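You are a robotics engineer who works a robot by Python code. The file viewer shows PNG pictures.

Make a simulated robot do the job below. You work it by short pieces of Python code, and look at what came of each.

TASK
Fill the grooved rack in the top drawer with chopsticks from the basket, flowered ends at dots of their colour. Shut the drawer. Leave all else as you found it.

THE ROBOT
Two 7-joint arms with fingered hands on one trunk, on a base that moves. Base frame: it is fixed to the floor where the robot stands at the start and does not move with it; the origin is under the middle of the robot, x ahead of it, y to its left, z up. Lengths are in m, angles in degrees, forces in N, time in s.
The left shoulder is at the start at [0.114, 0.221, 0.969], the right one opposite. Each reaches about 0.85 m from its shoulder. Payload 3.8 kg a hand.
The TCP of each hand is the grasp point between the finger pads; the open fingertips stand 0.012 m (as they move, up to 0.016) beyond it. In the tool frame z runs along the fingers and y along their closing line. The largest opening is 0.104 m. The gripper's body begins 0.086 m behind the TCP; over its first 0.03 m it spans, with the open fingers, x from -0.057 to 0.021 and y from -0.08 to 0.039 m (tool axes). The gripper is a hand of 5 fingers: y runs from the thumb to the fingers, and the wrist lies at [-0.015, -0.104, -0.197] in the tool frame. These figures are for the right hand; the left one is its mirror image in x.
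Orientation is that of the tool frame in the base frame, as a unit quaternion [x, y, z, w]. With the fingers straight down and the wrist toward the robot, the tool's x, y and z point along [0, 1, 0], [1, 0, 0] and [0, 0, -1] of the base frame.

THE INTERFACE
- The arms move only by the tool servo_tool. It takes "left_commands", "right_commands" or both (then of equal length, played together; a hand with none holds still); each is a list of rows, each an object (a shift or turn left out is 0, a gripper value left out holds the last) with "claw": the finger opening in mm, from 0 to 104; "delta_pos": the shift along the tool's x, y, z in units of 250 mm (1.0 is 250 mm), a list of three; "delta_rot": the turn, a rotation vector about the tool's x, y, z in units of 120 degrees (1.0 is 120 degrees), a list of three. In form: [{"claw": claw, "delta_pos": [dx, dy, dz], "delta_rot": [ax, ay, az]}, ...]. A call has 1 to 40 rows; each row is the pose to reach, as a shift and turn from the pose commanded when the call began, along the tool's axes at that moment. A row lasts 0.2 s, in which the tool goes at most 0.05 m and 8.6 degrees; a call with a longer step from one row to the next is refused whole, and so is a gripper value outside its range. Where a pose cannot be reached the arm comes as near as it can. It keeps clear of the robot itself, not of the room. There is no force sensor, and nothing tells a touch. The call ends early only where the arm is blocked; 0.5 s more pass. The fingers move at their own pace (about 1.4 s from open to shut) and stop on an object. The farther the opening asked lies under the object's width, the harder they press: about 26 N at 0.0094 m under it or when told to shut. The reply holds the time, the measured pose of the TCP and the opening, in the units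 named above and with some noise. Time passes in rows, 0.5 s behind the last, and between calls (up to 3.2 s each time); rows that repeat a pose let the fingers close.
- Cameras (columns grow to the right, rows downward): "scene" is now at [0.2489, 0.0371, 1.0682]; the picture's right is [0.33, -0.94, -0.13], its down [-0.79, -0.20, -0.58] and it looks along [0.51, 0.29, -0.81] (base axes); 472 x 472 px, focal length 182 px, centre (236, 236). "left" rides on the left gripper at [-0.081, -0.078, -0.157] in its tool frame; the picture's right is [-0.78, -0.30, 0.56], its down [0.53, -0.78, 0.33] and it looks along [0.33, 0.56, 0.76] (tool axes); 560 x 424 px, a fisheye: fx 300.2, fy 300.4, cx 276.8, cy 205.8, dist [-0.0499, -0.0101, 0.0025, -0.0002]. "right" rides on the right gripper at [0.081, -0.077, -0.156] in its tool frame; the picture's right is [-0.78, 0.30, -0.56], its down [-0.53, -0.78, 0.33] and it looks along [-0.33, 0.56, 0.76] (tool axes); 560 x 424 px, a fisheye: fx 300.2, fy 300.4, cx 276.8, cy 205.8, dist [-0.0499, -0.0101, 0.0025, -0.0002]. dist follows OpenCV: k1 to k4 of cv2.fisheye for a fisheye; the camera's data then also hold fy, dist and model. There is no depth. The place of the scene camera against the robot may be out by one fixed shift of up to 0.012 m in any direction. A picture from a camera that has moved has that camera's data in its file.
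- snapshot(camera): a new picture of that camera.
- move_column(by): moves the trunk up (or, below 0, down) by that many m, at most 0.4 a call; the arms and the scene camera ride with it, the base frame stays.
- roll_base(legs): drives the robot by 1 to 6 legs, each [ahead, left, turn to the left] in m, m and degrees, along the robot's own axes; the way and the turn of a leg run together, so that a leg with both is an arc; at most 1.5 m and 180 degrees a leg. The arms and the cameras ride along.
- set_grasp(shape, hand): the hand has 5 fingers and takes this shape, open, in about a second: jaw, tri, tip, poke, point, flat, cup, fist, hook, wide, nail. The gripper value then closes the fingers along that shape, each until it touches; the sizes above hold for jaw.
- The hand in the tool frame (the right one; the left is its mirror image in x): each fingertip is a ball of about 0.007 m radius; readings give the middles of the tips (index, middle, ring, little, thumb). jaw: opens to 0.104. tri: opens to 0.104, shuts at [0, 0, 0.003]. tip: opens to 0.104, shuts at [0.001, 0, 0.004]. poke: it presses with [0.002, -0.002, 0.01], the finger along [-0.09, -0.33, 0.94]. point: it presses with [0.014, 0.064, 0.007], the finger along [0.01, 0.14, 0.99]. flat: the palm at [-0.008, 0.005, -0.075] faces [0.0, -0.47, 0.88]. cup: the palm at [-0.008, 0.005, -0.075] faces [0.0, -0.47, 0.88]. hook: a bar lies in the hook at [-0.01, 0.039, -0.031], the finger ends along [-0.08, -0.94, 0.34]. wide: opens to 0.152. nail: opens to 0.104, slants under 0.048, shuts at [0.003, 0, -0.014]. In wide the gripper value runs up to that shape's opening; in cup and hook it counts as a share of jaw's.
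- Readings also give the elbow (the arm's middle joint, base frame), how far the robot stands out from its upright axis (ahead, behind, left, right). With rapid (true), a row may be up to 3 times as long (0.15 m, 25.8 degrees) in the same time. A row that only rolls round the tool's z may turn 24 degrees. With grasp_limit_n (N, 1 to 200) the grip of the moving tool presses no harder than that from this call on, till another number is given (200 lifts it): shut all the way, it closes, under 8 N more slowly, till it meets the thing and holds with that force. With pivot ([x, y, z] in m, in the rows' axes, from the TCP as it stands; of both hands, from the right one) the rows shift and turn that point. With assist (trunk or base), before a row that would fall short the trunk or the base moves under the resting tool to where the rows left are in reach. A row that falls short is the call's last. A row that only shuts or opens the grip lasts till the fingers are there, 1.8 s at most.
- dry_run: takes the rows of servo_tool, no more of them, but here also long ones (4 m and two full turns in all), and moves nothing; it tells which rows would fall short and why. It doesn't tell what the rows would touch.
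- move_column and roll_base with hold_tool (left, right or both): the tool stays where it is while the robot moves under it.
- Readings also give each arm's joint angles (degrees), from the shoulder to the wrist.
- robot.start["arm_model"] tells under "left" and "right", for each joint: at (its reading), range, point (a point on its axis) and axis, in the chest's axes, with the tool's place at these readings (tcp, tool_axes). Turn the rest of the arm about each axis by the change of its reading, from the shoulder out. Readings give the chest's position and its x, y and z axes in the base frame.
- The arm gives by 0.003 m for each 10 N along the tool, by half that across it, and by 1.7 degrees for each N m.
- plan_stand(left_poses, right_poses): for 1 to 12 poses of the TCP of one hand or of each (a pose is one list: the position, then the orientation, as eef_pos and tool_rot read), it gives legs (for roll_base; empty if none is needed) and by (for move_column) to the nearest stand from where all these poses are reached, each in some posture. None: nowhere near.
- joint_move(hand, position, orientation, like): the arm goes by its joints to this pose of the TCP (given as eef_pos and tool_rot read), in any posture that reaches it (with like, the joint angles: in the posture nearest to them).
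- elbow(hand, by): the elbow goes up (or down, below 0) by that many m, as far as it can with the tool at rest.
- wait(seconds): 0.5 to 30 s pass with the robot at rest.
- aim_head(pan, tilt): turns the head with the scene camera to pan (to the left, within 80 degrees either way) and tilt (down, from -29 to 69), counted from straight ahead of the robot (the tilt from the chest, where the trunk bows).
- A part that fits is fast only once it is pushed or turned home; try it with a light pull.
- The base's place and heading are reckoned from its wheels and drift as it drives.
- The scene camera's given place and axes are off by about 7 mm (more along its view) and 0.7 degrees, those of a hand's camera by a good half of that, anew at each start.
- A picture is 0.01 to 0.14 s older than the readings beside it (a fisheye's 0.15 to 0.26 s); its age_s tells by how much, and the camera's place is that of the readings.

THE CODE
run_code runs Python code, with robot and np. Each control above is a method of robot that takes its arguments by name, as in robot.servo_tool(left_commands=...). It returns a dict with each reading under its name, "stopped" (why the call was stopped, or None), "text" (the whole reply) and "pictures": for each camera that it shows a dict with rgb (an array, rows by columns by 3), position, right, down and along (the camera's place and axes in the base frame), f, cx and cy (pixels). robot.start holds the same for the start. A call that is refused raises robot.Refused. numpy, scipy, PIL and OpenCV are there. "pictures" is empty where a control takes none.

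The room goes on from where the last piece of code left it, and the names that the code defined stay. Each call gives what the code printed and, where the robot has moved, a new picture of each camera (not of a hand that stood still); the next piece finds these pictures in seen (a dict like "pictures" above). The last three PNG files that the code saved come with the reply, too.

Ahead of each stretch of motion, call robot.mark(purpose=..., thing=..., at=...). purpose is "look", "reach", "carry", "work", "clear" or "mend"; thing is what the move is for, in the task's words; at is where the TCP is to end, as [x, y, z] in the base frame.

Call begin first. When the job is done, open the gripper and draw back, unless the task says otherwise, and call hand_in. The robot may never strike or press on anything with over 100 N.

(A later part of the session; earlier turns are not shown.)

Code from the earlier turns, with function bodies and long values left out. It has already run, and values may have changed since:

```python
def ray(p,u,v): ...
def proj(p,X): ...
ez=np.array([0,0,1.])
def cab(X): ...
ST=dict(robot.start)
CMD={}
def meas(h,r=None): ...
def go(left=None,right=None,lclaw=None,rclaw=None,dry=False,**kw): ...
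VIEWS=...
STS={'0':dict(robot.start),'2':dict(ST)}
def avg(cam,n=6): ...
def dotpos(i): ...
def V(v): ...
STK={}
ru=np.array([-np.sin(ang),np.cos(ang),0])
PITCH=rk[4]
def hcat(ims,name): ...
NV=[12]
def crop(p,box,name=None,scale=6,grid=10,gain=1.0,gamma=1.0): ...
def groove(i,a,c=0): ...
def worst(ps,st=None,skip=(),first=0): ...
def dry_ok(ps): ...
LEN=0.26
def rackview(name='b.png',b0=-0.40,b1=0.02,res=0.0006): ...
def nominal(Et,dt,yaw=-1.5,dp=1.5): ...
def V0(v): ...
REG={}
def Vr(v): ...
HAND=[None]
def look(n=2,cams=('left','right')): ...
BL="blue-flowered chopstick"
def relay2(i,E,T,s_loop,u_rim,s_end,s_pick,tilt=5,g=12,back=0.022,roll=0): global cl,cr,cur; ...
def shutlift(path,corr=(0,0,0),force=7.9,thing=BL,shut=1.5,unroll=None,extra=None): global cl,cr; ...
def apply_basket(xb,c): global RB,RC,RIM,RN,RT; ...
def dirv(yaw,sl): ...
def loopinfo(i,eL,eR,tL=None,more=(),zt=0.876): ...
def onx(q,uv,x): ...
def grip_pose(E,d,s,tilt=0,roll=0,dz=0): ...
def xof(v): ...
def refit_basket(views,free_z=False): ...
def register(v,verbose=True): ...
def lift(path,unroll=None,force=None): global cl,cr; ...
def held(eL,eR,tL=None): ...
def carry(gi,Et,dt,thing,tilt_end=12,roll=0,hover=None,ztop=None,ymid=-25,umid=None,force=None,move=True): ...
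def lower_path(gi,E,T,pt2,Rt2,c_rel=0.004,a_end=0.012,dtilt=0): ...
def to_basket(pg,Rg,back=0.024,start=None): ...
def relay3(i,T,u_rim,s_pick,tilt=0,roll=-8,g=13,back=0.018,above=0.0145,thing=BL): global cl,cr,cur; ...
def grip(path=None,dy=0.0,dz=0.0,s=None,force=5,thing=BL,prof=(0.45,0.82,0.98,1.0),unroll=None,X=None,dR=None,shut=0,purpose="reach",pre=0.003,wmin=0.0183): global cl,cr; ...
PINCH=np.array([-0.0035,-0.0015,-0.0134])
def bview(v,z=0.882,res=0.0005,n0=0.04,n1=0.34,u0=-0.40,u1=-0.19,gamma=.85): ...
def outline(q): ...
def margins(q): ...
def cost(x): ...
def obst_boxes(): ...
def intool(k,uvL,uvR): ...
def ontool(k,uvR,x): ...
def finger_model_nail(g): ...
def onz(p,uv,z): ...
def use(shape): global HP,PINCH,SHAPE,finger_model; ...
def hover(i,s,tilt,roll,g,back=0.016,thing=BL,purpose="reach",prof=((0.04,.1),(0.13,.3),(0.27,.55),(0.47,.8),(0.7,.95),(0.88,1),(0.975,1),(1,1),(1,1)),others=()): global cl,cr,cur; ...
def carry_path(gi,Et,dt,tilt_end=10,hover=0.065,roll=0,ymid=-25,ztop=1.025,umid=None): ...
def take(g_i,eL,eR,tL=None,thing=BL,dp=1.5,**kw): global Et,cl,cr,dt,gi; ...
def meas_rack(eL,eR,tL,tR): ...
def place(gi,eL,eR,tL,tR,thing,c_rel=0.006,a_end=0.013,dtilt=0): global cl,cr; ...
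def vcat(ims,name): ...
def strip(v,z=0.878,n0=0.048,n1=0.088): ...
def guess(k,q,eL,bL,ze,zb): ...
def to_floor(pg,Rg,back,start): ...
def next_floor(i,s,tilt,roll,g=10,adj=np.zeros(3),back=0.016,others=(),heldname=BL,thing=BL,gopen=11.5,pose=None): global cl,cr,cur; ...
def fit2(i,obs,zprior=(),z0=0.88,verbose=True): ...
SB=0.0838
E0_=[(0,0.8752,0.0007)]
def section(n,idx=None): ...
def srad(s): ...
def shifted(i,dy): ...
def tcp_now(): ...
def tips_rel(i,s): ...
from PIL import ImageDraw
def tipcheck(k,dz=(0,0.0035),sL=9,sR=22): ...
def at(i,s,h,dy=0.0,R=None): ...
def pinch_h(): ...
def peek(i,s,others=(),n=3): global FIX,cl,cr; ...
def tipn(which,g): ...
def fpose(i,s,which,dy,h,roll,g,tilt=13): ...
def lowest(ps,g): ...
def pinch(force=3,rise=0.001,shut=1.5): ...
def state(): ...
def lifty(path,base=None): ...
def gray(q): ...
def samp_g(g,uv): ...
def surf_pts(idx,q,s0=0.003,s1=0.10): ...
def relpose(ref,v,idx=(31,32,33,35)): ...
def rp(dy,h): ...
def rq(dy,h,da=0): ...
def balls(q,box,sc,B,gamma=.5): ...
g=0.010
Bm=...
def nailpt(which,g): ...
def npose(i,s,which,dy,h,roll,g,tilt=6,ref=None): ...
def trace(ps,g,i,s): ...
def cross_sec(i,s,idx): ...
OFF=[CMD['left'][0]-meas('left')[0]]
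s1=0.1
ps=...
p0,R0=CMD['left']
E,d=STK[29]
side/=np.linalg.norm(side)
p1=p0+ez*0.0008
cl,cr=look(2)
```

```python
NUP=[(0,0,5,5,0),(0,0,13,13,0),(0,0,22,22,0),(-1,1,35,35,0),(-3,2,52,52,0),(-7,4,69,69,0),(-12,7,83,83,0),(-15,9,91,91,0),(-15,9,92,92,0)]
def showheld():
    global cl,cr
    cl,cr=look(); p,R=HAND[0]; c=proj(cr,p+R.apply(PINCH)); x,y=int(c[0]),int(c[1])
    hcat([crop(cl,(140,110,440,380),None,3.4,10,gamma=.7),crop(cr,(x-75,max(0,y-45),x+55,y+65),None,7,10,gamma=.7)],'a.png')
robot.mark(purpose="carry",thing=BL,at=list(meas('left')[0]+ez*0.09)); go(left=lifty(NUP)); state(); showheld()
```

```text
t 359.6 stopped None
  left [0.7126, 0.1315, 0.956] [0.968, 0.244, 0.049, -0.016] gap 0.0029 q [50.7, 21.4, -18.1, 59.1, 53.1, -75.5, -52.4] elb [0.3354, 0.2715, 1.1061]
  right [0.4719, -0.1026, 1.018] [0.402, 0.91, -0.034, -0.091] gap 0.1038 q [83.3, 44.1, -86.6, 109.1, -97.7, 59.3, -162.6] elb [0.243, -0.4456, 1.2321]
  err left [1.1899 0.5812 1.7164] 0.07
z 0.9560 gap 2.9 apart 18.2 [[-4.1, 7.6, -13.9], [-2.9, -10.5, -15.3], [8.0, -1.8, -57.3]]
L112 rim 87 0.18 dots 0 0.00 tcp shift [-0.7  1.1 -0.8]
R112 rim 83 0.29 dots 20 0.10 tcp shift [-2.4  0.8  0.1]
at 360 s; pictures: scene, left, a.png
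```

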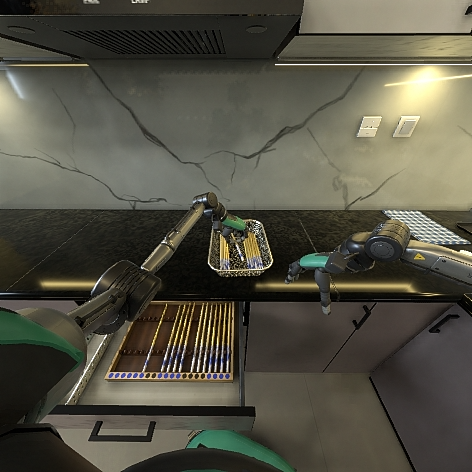

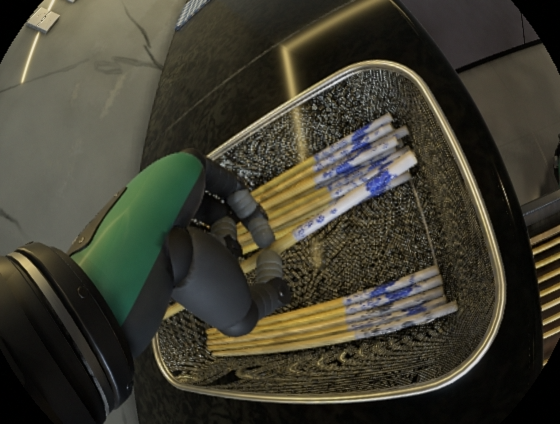

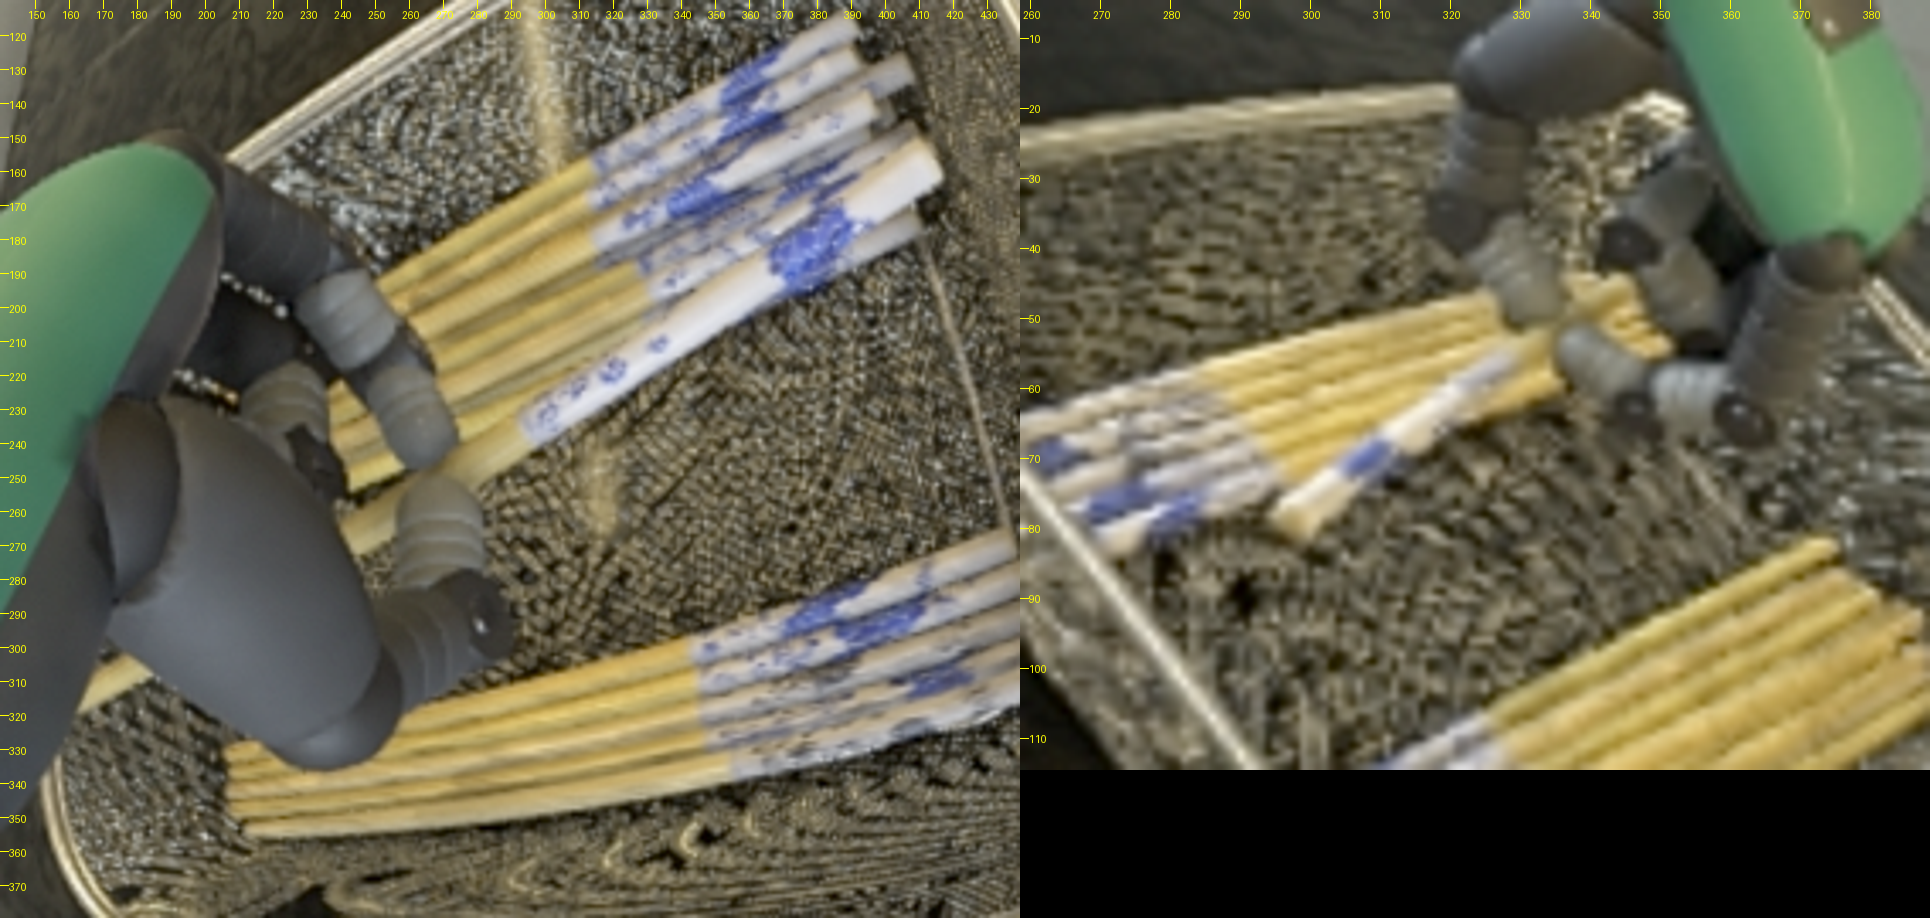

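```python
print(PITCH,[np.round(cab(groove(i,0.11,0)),4) for i in(0,4,19)])
Et,dt=held((414.5,156.5),(297,80)); print(proj(cl,HAND[0][0]+HAND[0][1].apply(Et+dt*0.22)))
sc=robot.snapshot(camera='scene')['pictures']['scene']
hcat([crop(sc,(55,285,265,445),None,5,10,gamma=.7),crop(cr,(0,0,200,150),None,4.5,10,gamma=.6)],'a.png')
print([(k,np.round(cab(REG[k][0]['position']),3).tolist()) for k in REG if k[0]=='L' and cab(REG[k][0]['position'])[1]>0.05])
```

```text
0.020030531298175006 [array([-0.0949,  0.1265,  0.6906]), array([-0.0953,  0.0463,  0.6906]), array([-0.0965, -0.2541,  0.6906])]
end in tool [-0.1062 -0.0025 -0.013 ] [0.0007, 0.0007] s 0.1027 yaw 0.6 pitch -0.4 tip [ 0.2994 -0.2346  0.9869] tip px [135.2097 323.8526]
[157.6398 311.6242]
[('L80', [-0.238, 0.052, 0.858]), ('L81', [-0.233, 0.052, 0.823]), ('L85', [-0.202, 0.111, 0.865]), ('L86', [-0.196, 0.108, 0.834])]
at 360 s; pictures: a.png
```

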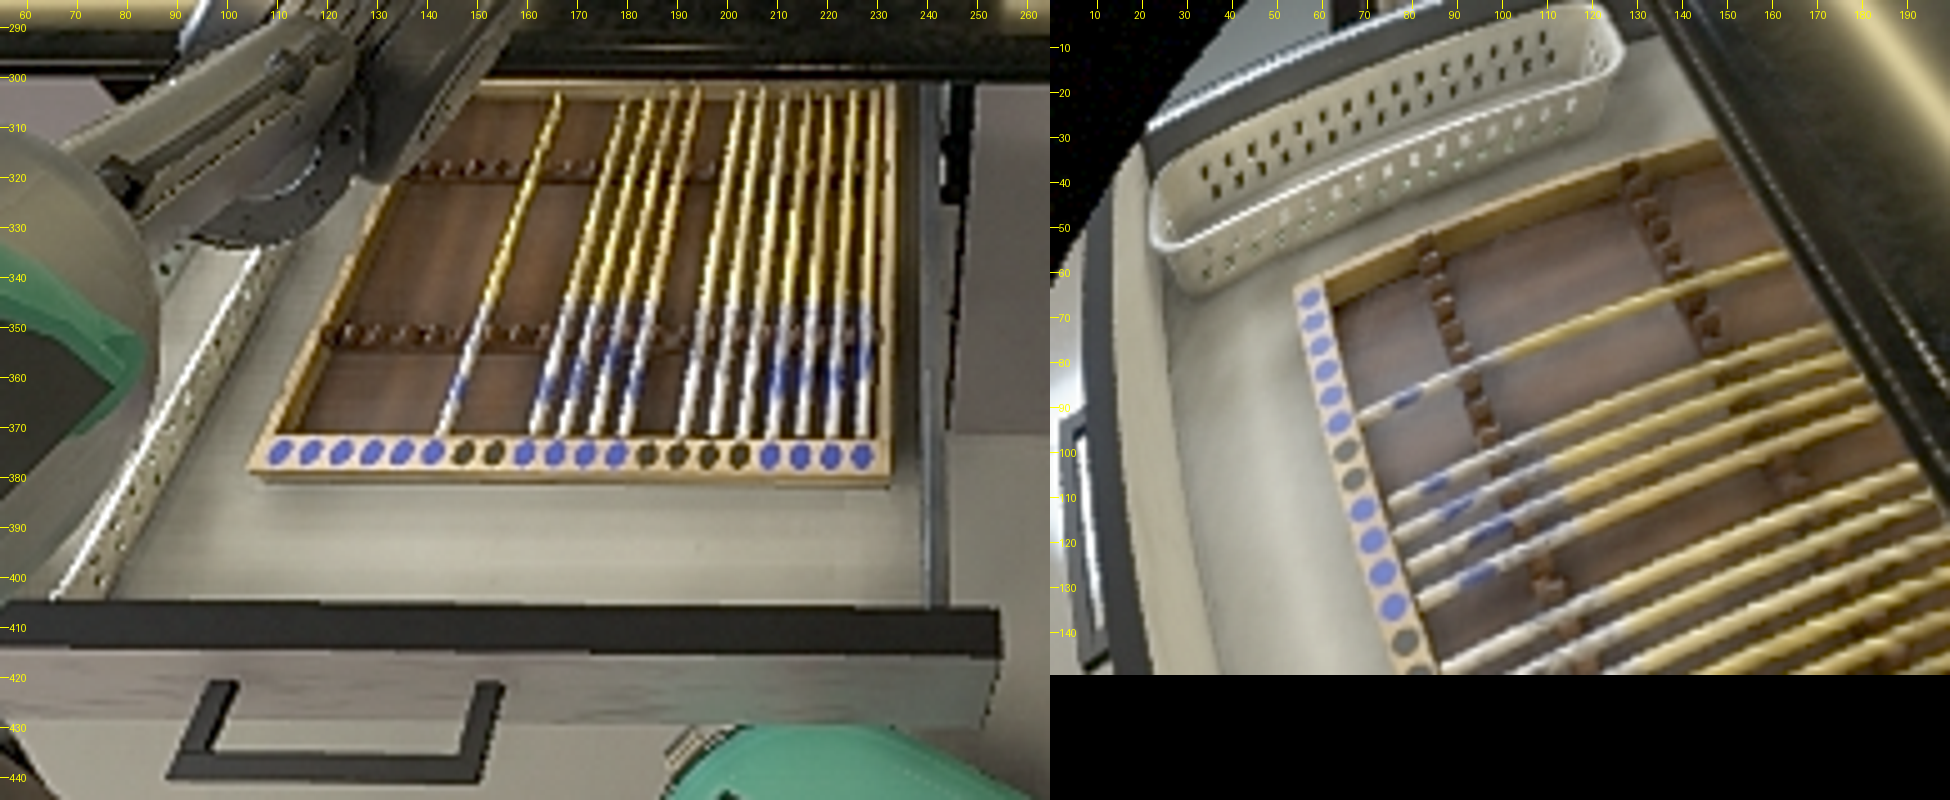

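```python
VIEWS['S112']=('scene',avg('scene',2)); STS['112']=dict(ST); sq=V0('S112')
print(proj(sq,dotpos(0)),proj(sq,dotpos(19)))
o,a=ray(sq,65,403); b=ray(sq,103,336)[1]; n=np.cross(a,b)
for uv in[(32,54),(70,38.5),(120,18.5)]:
    o2,w=ray(cr,*uv); print(np.round(cab(o2+w*((o-o2)@n)/(w@n)),4))
for uv in[(60,63),(100,46),(140,32)]: print('rack edge',np.round(cab(onz(cr,uv,0.6906)),4))
print(np.round(cab(onz(cr,(40,62),0.668)),4),np.round(cab(onz(cr,(115,30),0.668)),4))
```

```text
[110.3229 375.349 ] [227.1911 376.3589]
[-0.268   0.2184  0.6972]
[-0.1532  0.2345  0.6756]
[-0.0063  0.225   0.6907]
rack edge [-0.1958  0.1327  0.6906]
rack edge [-0.0858  0.1336  0.6906]
rack edge [0.0256 0.137  0.6906]
[-0.2497  0.202   0.668 ] [-0.0249  0.2058  0.668 ]
at 360 s; pictures: none, as the robot has not moved
```

```python
for z in(0.70,0.715,0.73): print(z,np.round(cab(onz(cr,(70,38.5),z)),4),np.round(cab(onz(sq,(84,369),z)),4))
_ob=obst_boxes
def obst_boxes():
    o=_ob(); o['white']=([-0.29,0.19,0.66],[0.02,0.28,0.73]); return o
for te in(2,4,6):
    for ym in(10,18):
        print(te,ym); carry(0,*nominal(Et,dt,yaw=0,dp=0),BL,tilt_end=te,roll=-6,ymid=ym,move=False)
```

```text
0.7 [-0.156   0.2034  0.7   ] [-0.1907  0.2179  0.7   ]
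0.715 [-0.1577  0.1842  0.715 ] [-0.1955  0.2072  0.715 ]
0.73 [-0.1594  0.1651  0.73  ] [-0.2003  0.1966  0.73  ]
2 10
hover 0.035 ztop 0.982 [('s-front', -0.003), ('h-counter', 0.015), ('h-white', 0.023), ('s-counter', 0.027)]
TOO CLOSE, not moved
2 18
hover 0.035 ztop 0.982 [('s-front', -0.003), ('h-counter', 0.015), ('h-white', 0.023), ('s-counter', 0.024)]
TOO CLOSE, not moved
4 10
hover 0.035 ztop 0.982 [('s-front', -0.003), ('h-counter', 0.018), ('h-white', 0.023), ('s-counter', 0.027)]
TOO CLOSE, not moved
4 18
hover 0.035 ztop 0.982 [('s-front', -0.003), ('h-counter', 0.018), ('h-white', 0.023), ('s-counter', 0.024)]
TOO CLOSE, not moved
6 10
hover 0.035 ztop 0.982 [('s-front', -0.003), ('h-counter', 0.021), ('h-white', 0.023), ('s-counter', 0.027)]
TOO CLOSE, not moved
6 18
hover 0.035 ztop 0.982 [('s-front', -0.003), ('h-counter', 0.021), ('h-white', 0.023), ('s-counter', 0.024)]
TOO CLOSE, not moved
at 360 s; pictures: none, as the robot has not moved
```

```python
for te in(3,):
    for ym in(28,33,38,-30):
        print(te,ym); carry(0,*nominal(Et,dt,yaw=0,dp=0),BL,tilt_end=te,roll=-6,ymid=ym,move=False)
```

```text
3 28
hover 0.035 ztop 0.982 [('s-front', 0.005), ('h-counter', 0.016), ('s-counter', 0.019), ('h-white', 0.023)]
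3 33
hover 0.035 ztop 0.982 [('s-front', 0.015), ('h-counter', 0.016), ('s-counter', 0.017), ('h-white', 0.023)]
3 38
hover 0.035 ztop 0.982 [('s-counter', 0.015), ('h-counter', 0.016), ('h-white', 0.023), ('s-front', 0.025)]
3 -30
hover 0.035 ztop 0.982 [('s-front', 0.01), ('h-counter', 0.016), ('s-counter', 0.019), ('h-white', 0.023)]
at 360 s; pictures: scene
```

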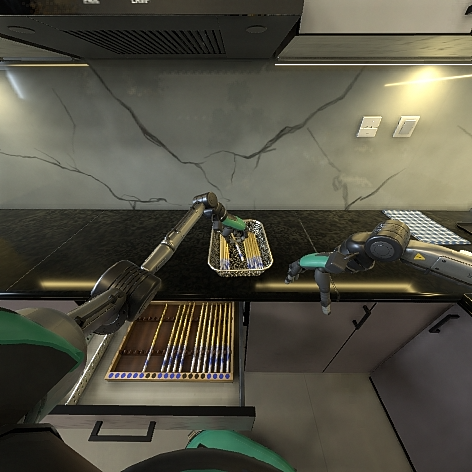

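```python
def showrack(gi,c_=0.03):
    global cl,cr
    cl,cr=look(); c=proj(cr,groove(gi,0.13,c_)); x,y=int(c[0]),int(c[1])
    hcat([crop(cl,(130,105,445,370),None,3.3,10,gamma=.6),crop(cr,(x-70,max(0,y-40),x+70,y+45),None,6.5,10,gamma=.6)],'a.png')
    p,R=HAND[0]; print('expect end',proj(cl,p+R.apply(Et)),proj(cr,p+R.apply(Et)),'far',proj(cl,p+R.apply(Et+dt*0.205)),proj(cr,p+R.apply(Et+dt*0.23)))
del STK[29]; gi=0
if carry(gi,*nominal(Et,dt,yaw=0,dp=0),BL,tilt_end=3.5,roll=-6,ymid=35): state(); showrack(gi)
```

```text
hover 0.035 ztop 0.982 [('s-counter', 0.016), ('h-counter', 0.017), ('s-front', 0.019), ('h-white', 0.023)]
t 364.8 stopped None
  left [0.3935, 0.4765, 0.7133] [0.993, 0.101, 0.025, -0.053] gap 0.0035 q [-7.2, 40.2, 20.1, 59.8, 75.1, -79.3, -115.3] elb [0.1197, 0.3975, 1.0485]
  right [0.4718, -0.1025, 1.018] [0.402, 0.91, -0.034, -0.091] gap 0.1038 q [83.4, 44.2, -86.6, 109.2, -97.6, 59.4, -162.6] elb [0.2395, -0.4435, 1.2304]
  err left [ 1.3937 -2.0457  1.3881] 0.2
[[-0.0041  0.0076 -0.0139]
 [-0.0034 -0.01   -0.016 ]]
z 0.7133 gap 3.5 apart 17.7 [[-4.1, 7.6, -13.9], [-3.4, -10.0, -16.0], [8.0, -1.8, -57.3]]
L113 rim 0 0.00 dots 13 0.04 tcp shift [-0.2  2.5  0.9]
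R113 rim 105 0.29 dots 20 0.12 tcp shift [-2.4  0.9 -0.1]
expect end [413.3352 155.8956] [60.0974 54.7907] far [167.5992 306.1119] [147.8683  20.2536]
at 365 s; pictures: scene, left, a.png
```

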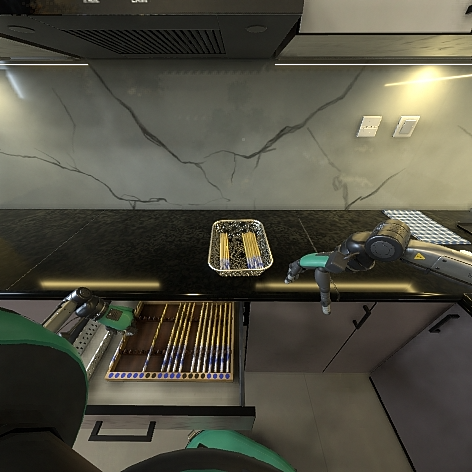

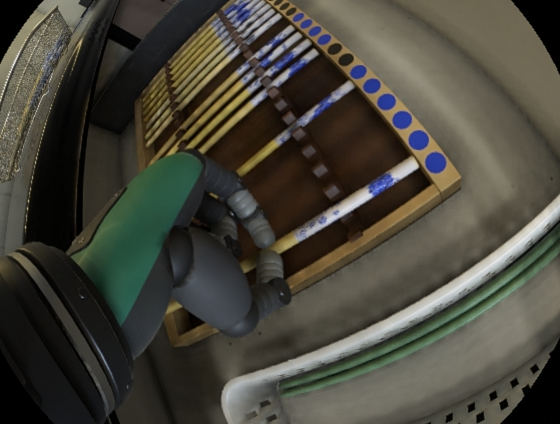

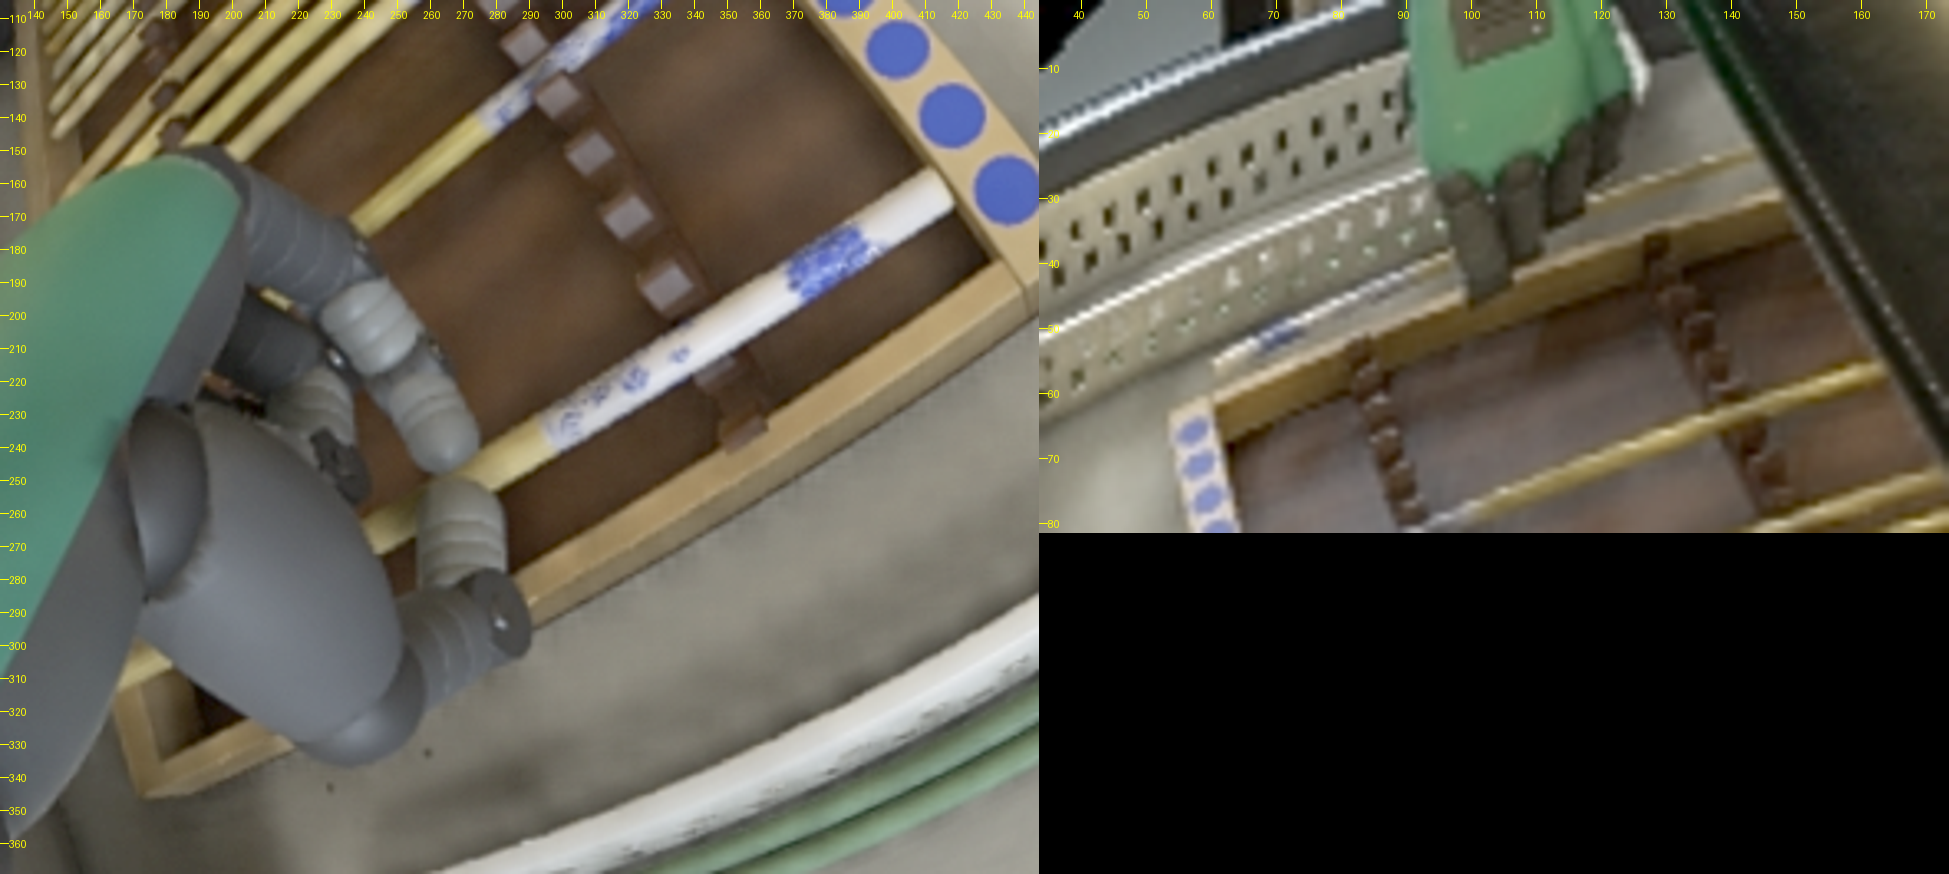

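```python
def place2(gi,eL,eR,tL,tR,thing,c_rel=0.006,a_end=0.0125,dtilt=0):
    E,T,pt2,Rt2=meas_rack(eL,eR,tL,tR)
    ps=lower_path(gi,E,T,pt2,Rt2,c_rel=c_rel,a_end=a_end,dtilt=dtilt); wo=worst(ps); print(wo[:2])
    if wo[0][1]<0.002: print('TOO CLOSE, not moved'); return
    if not dry_ok(ps): return
    robot.mark(purpose="carry",thing=thing,at=list(ps[-1][0])); go(left=ps); state(); showrack(gi,0.0)
place2(0,(416.5,160.5),(61,55.7),(172,306),(140,23.8),BL,c_rel=0.007)
```

```text
end [0.0136 0.0018 0.026 ] [0.0012, 0.0012] tip [ 0.2168 -0.0024  0.0405] len 0.2038
 bar 0.071 groove -0.03 height 0.0301
 bar 0.196 groove 0.10 height 0.0390
s 0.1022 dyaw 1.2 shift [-0.0011  0.0003 -0.0263] slope -4.1 pin [-0.0035 -0.0016 -0.0092]
[('h-counter', 0.018), ('h-white', 0.018)]
t 366.7 stopped None
  left [0.3926, 0.4778, 0.6863] [0.992, 0.11, 0.024, -0.054] gap 0.0035 q [-2.7, 39.1, 17.9, 51.7, 74.2, -76.8, -119.6] elb [0.1351, 0.3918, 1.0435]
  right [0.4717, -0.1025, 1.0181] [0.402, 0.91, -0.034, -0.091] gap 0.1038 q [83.4, 44.2, -86.6, 109.2, -97.6, 59.4, -162.6] elb [0.2395, -0.4435, 1.2304]
  err left [ 1.6051 -0.9295  0.6649] 0.21
z 0.6863 gap 3.5 apart 17.7 [[-4.1, 7.6, -13.9], [-3.4, -10.0, -16.0], [8.0, -1.8, -57.3]]
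L114 rim 0 0.00 dots 10 0.03 tcp shift [-1.2  1.3  0.6]
R114 rim 105 0.31 dots 20 0.13 tcp shift [-2.4  0.9 -0.1]
expect end [413.3352 155.8956] [61.1339 62.4605] far [167.5992 306.1119] [145.8156  27.4386]
at 367 s; pictures: scene, left, a.png
```

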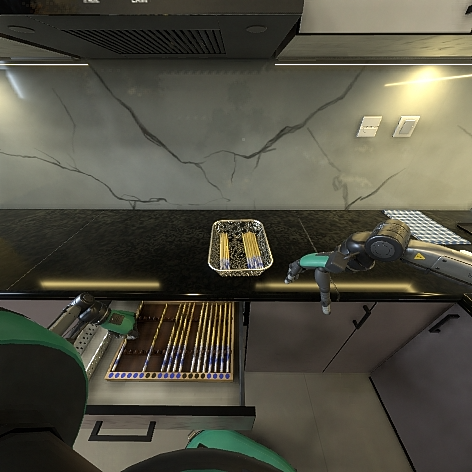

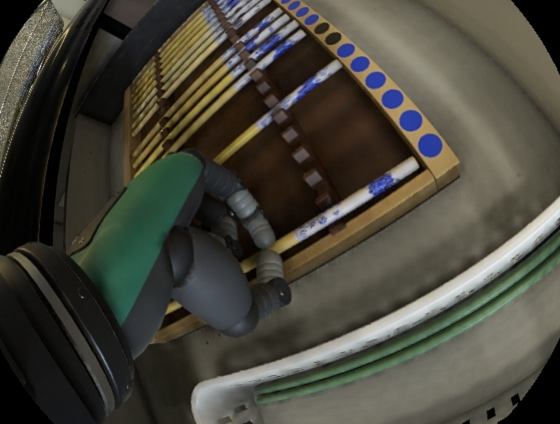

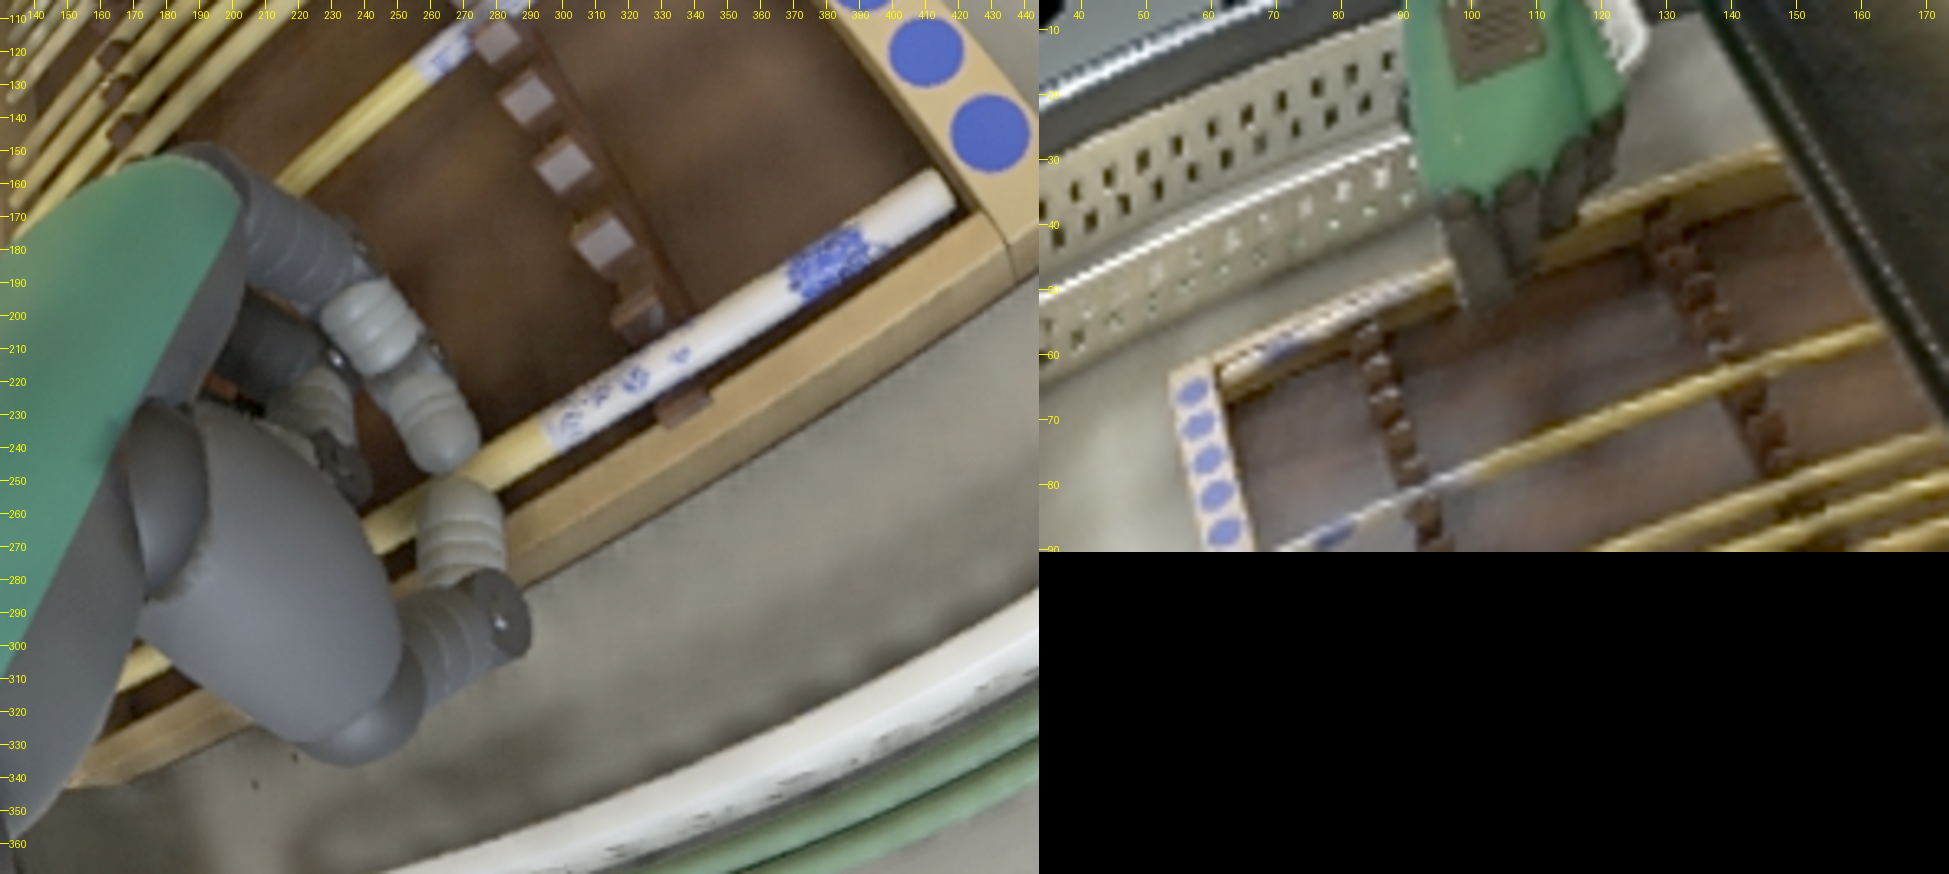

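```python
meas_rack((416.5,160.5),(61.5,63.3),(172,306),(140,31.2))
cl,cr=look(5)
kw=dict(n0=0.045,n1=0.34,u0=-0.40,u1=-0.2)
hcat([bview(v,0.879,0.0003,**kw) for v in('L112','R%d'%NV[0])],'a.png')
hcat([crop(Vr('L111'),(200,30,420,230),None,4.6,10,gamma=.7),crop(cr,(300,70,400,160),None,9.5,5,gamma=.7)],'b.png')
```

```text
end [ 0.0125  0.0028 -0.0008] [0.0005, 0.0005] tip [0.2187 0.0012 0.0109] len 0.2066
 bar 0.071 groove -0.12 height 0.0025
 bar 0.196 groove -0.07 height 0.0096
L115 rim 0 0.00 dots 10 0.03 tcp shift [-1.2  1.3  0.5]
R115 rim 105 0.31 dots 20 0.13 tcp shift [-2.4  0.9 -0.1]
at 367 s; pictures: a.png, b.png
```

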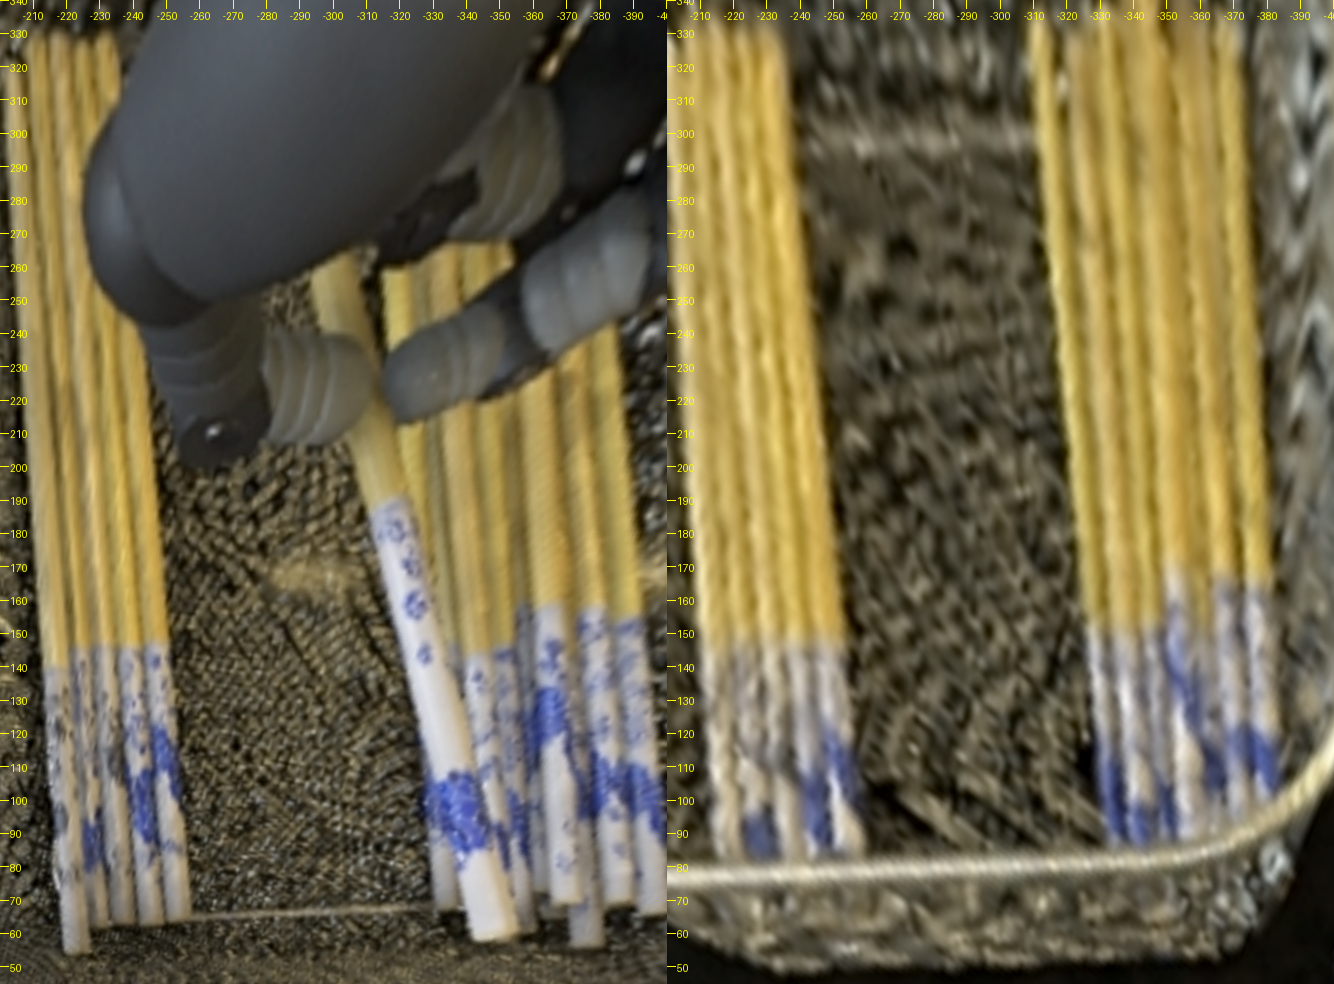

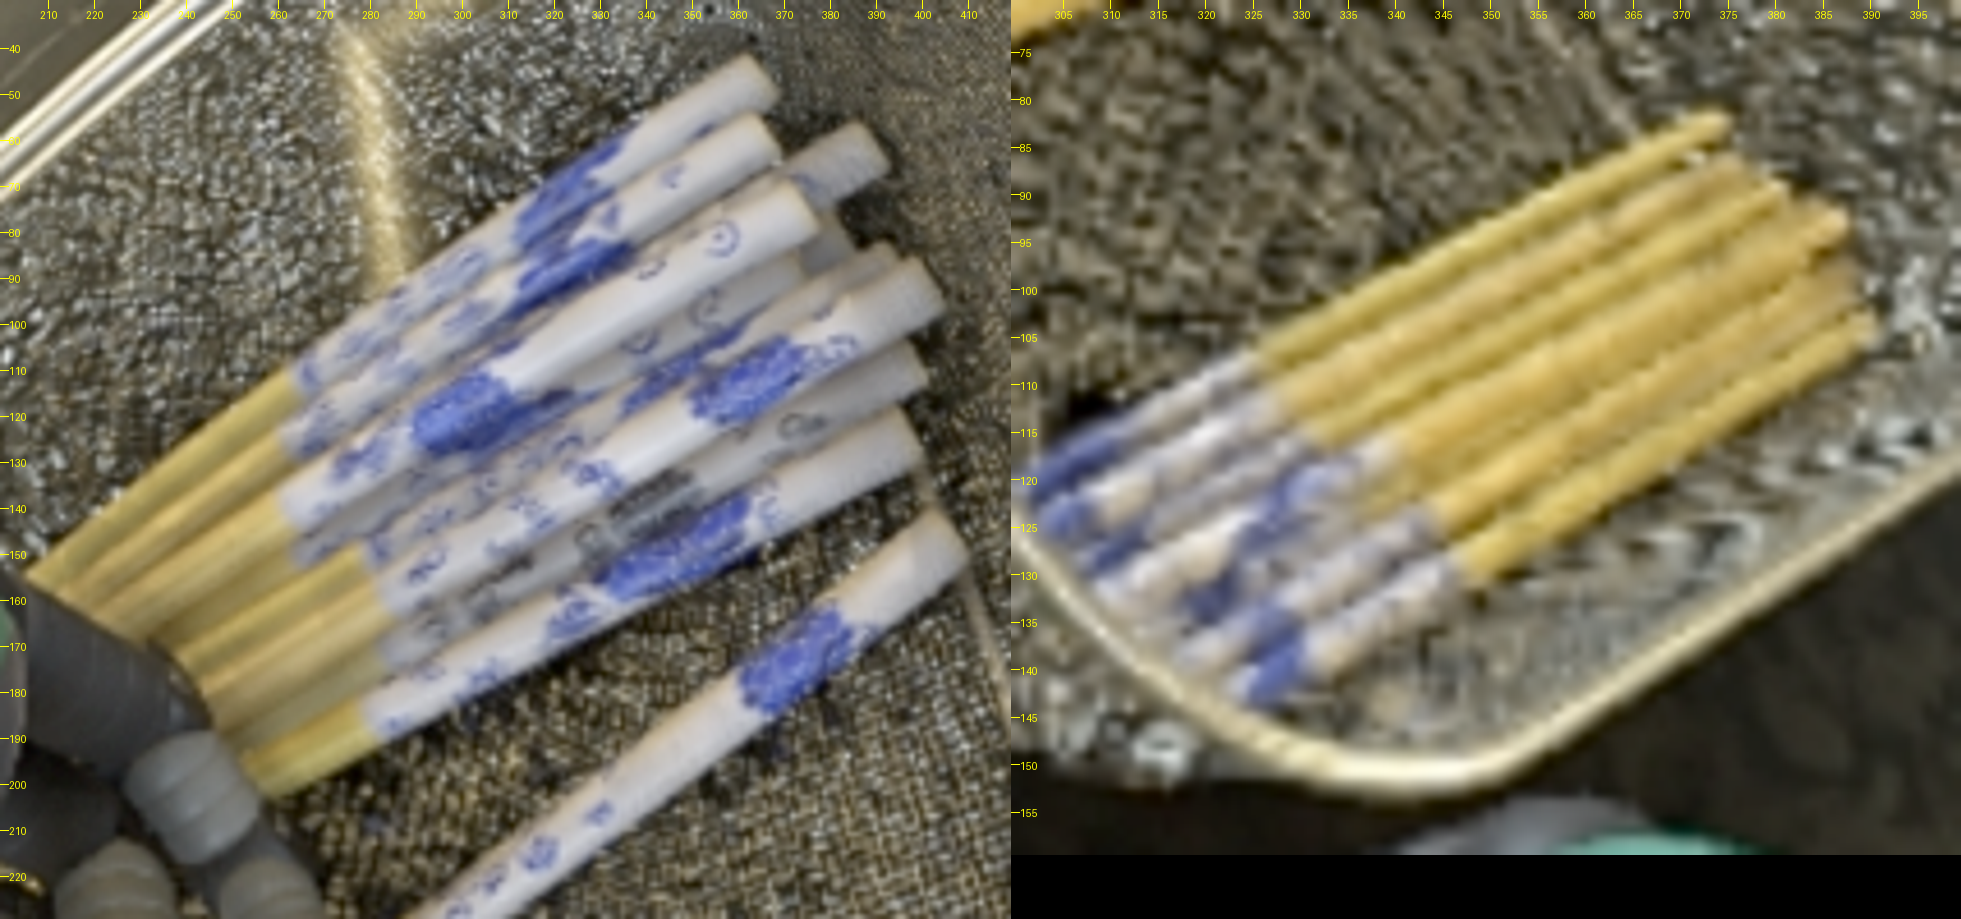

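```python
def rake_pose(i,s,dy,h,roll,g,tilt=10,which='thumb'):
    E,d=STK[i]; d=np.array([d[0],d[1],0]); d/=np.linalg.norm(d); side=np.cross(ez,d); X=E+d*s-side*dy/1000; X=np.array([X[0],X[1],0.871+h/1000]); R=grip_pose(E,d,s,tilt,roll)[1]
    return X-R.apply(nailpt(which,g)),R
L,R_=Vr('L111'),cr
fit2(30,[(L,398,123.5,0),(L,279.5,187,SB),(R_,326,108,SB),(R_,375,82,LEN)],E0_)
for k in(23,24,22,25,11,20,21): STK.pop(k)
fit2(23,[(L,399.5,108,0),(L,282,172.5,SB)],[(0,0.877,0.001),(LEN,0.879,0.001)])
fit2(22,[(L,402,91,0),(L,282.5,158,SB),(R_,328.5,113,SB),(R_,376,86.5,LEN)],z0=.885)
fit2(20,[(L,374.5,73,0),(L,260.5,139.5,SB),(R_,340,117.5,SB),(R_,387,92.5,LEN)],z0=.89)
section(0.17)
ok=next_floor(31,0.108,10,-10,g=10,adj=-0.002*ru,back=0.012,others=(32,30),gopen=11.5,pose=rake_pose(31,0.108,-1,17.7,-10,10))
FIX=[meas('left')[0]]; state(); rackview()
```

```text
30 E [ 0.0682 -0.3376  0.875 ] band [ 0.1516 -0.3298  0.8774] tip [ 0.3269 -0.3133  0.8824] yaw 5.4 chi 1.3
23 E [ 0.0641 -0.346   0.8769] band [ 0.1476 -0.3386  0.8776] tip [ 0.3231 -0.3232  0.8789] yaw 5.0 chi 0.2
22 E [ 0.0575 -0.3504  0.8851] band [ 0.1409 -0.342   0.8848] tip [ 0.3162 -0.3244  0.8841] yaw 5.7 chi 1.6
20 E [ 0.0671 -0.364   0.8926] band [ 0.1507 -0.3584  0.8921] tip [ 0.3265 -0.3465  0.891 ] yaw 3.9 chi 2.1
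n 0.17 35:-215.9/10.3  34:-223.2/7.3  33:-230.8/6.9  32:-238.5/7.1  31:-245.5/6.2  30:-328.0/6.9  23:-336.7/6.7  22:-339.1/13.7  20:-357.1/21.0
room (np.float64(0.0013318810580679194), np.int64(32))
[('h-counter', 0.025), ('h-white', 0.053), ('h-side', 0.06)] rim 0.036
t 373.0 stopped None
  left [0.7295, 0.158, 0.8861] [0.983, 0.135, 0.073, -0.096] gap 0.0109 q [61.4, 16.1, -24.3, 30.3, 52.5, -69.2, -76.9] elb [0.3651, 0.2389, 1.1453]
  right [0.4718, -0.1026, 1.018] [0.402, 0.91, -0.034, -0.091] gap 0.1038 q [83.3, 44.2, -86.6, 109.1, -97.6, 59.3, -162.6] elb [0.2389, -0.4427, 1.2333]
  err left [ 0.307  -0.4375  1.9225] 0.16
[[-0.0034  0.0135 -0.0137]
 [-0.0038 -0.0141 -0.0148]]
L116 rim 29 0.11 dots 0 0.00 tcp shift [-1.3  1.4  2.1]
R116 rim 93 0.41 dots 20 0.13 tcp shift [-2.4  0.8 -0.1]
[-0.003  -0.0075  0.0242]
z 0.8861 gap 10.9 apart 27.6 [[-3.4, 13.5, -13.7], [-3.8, -14.1, -14.8], [9.1, -4.4, -47.2]]
at 373 s; pictures: scene, left, a.png, b.png
```

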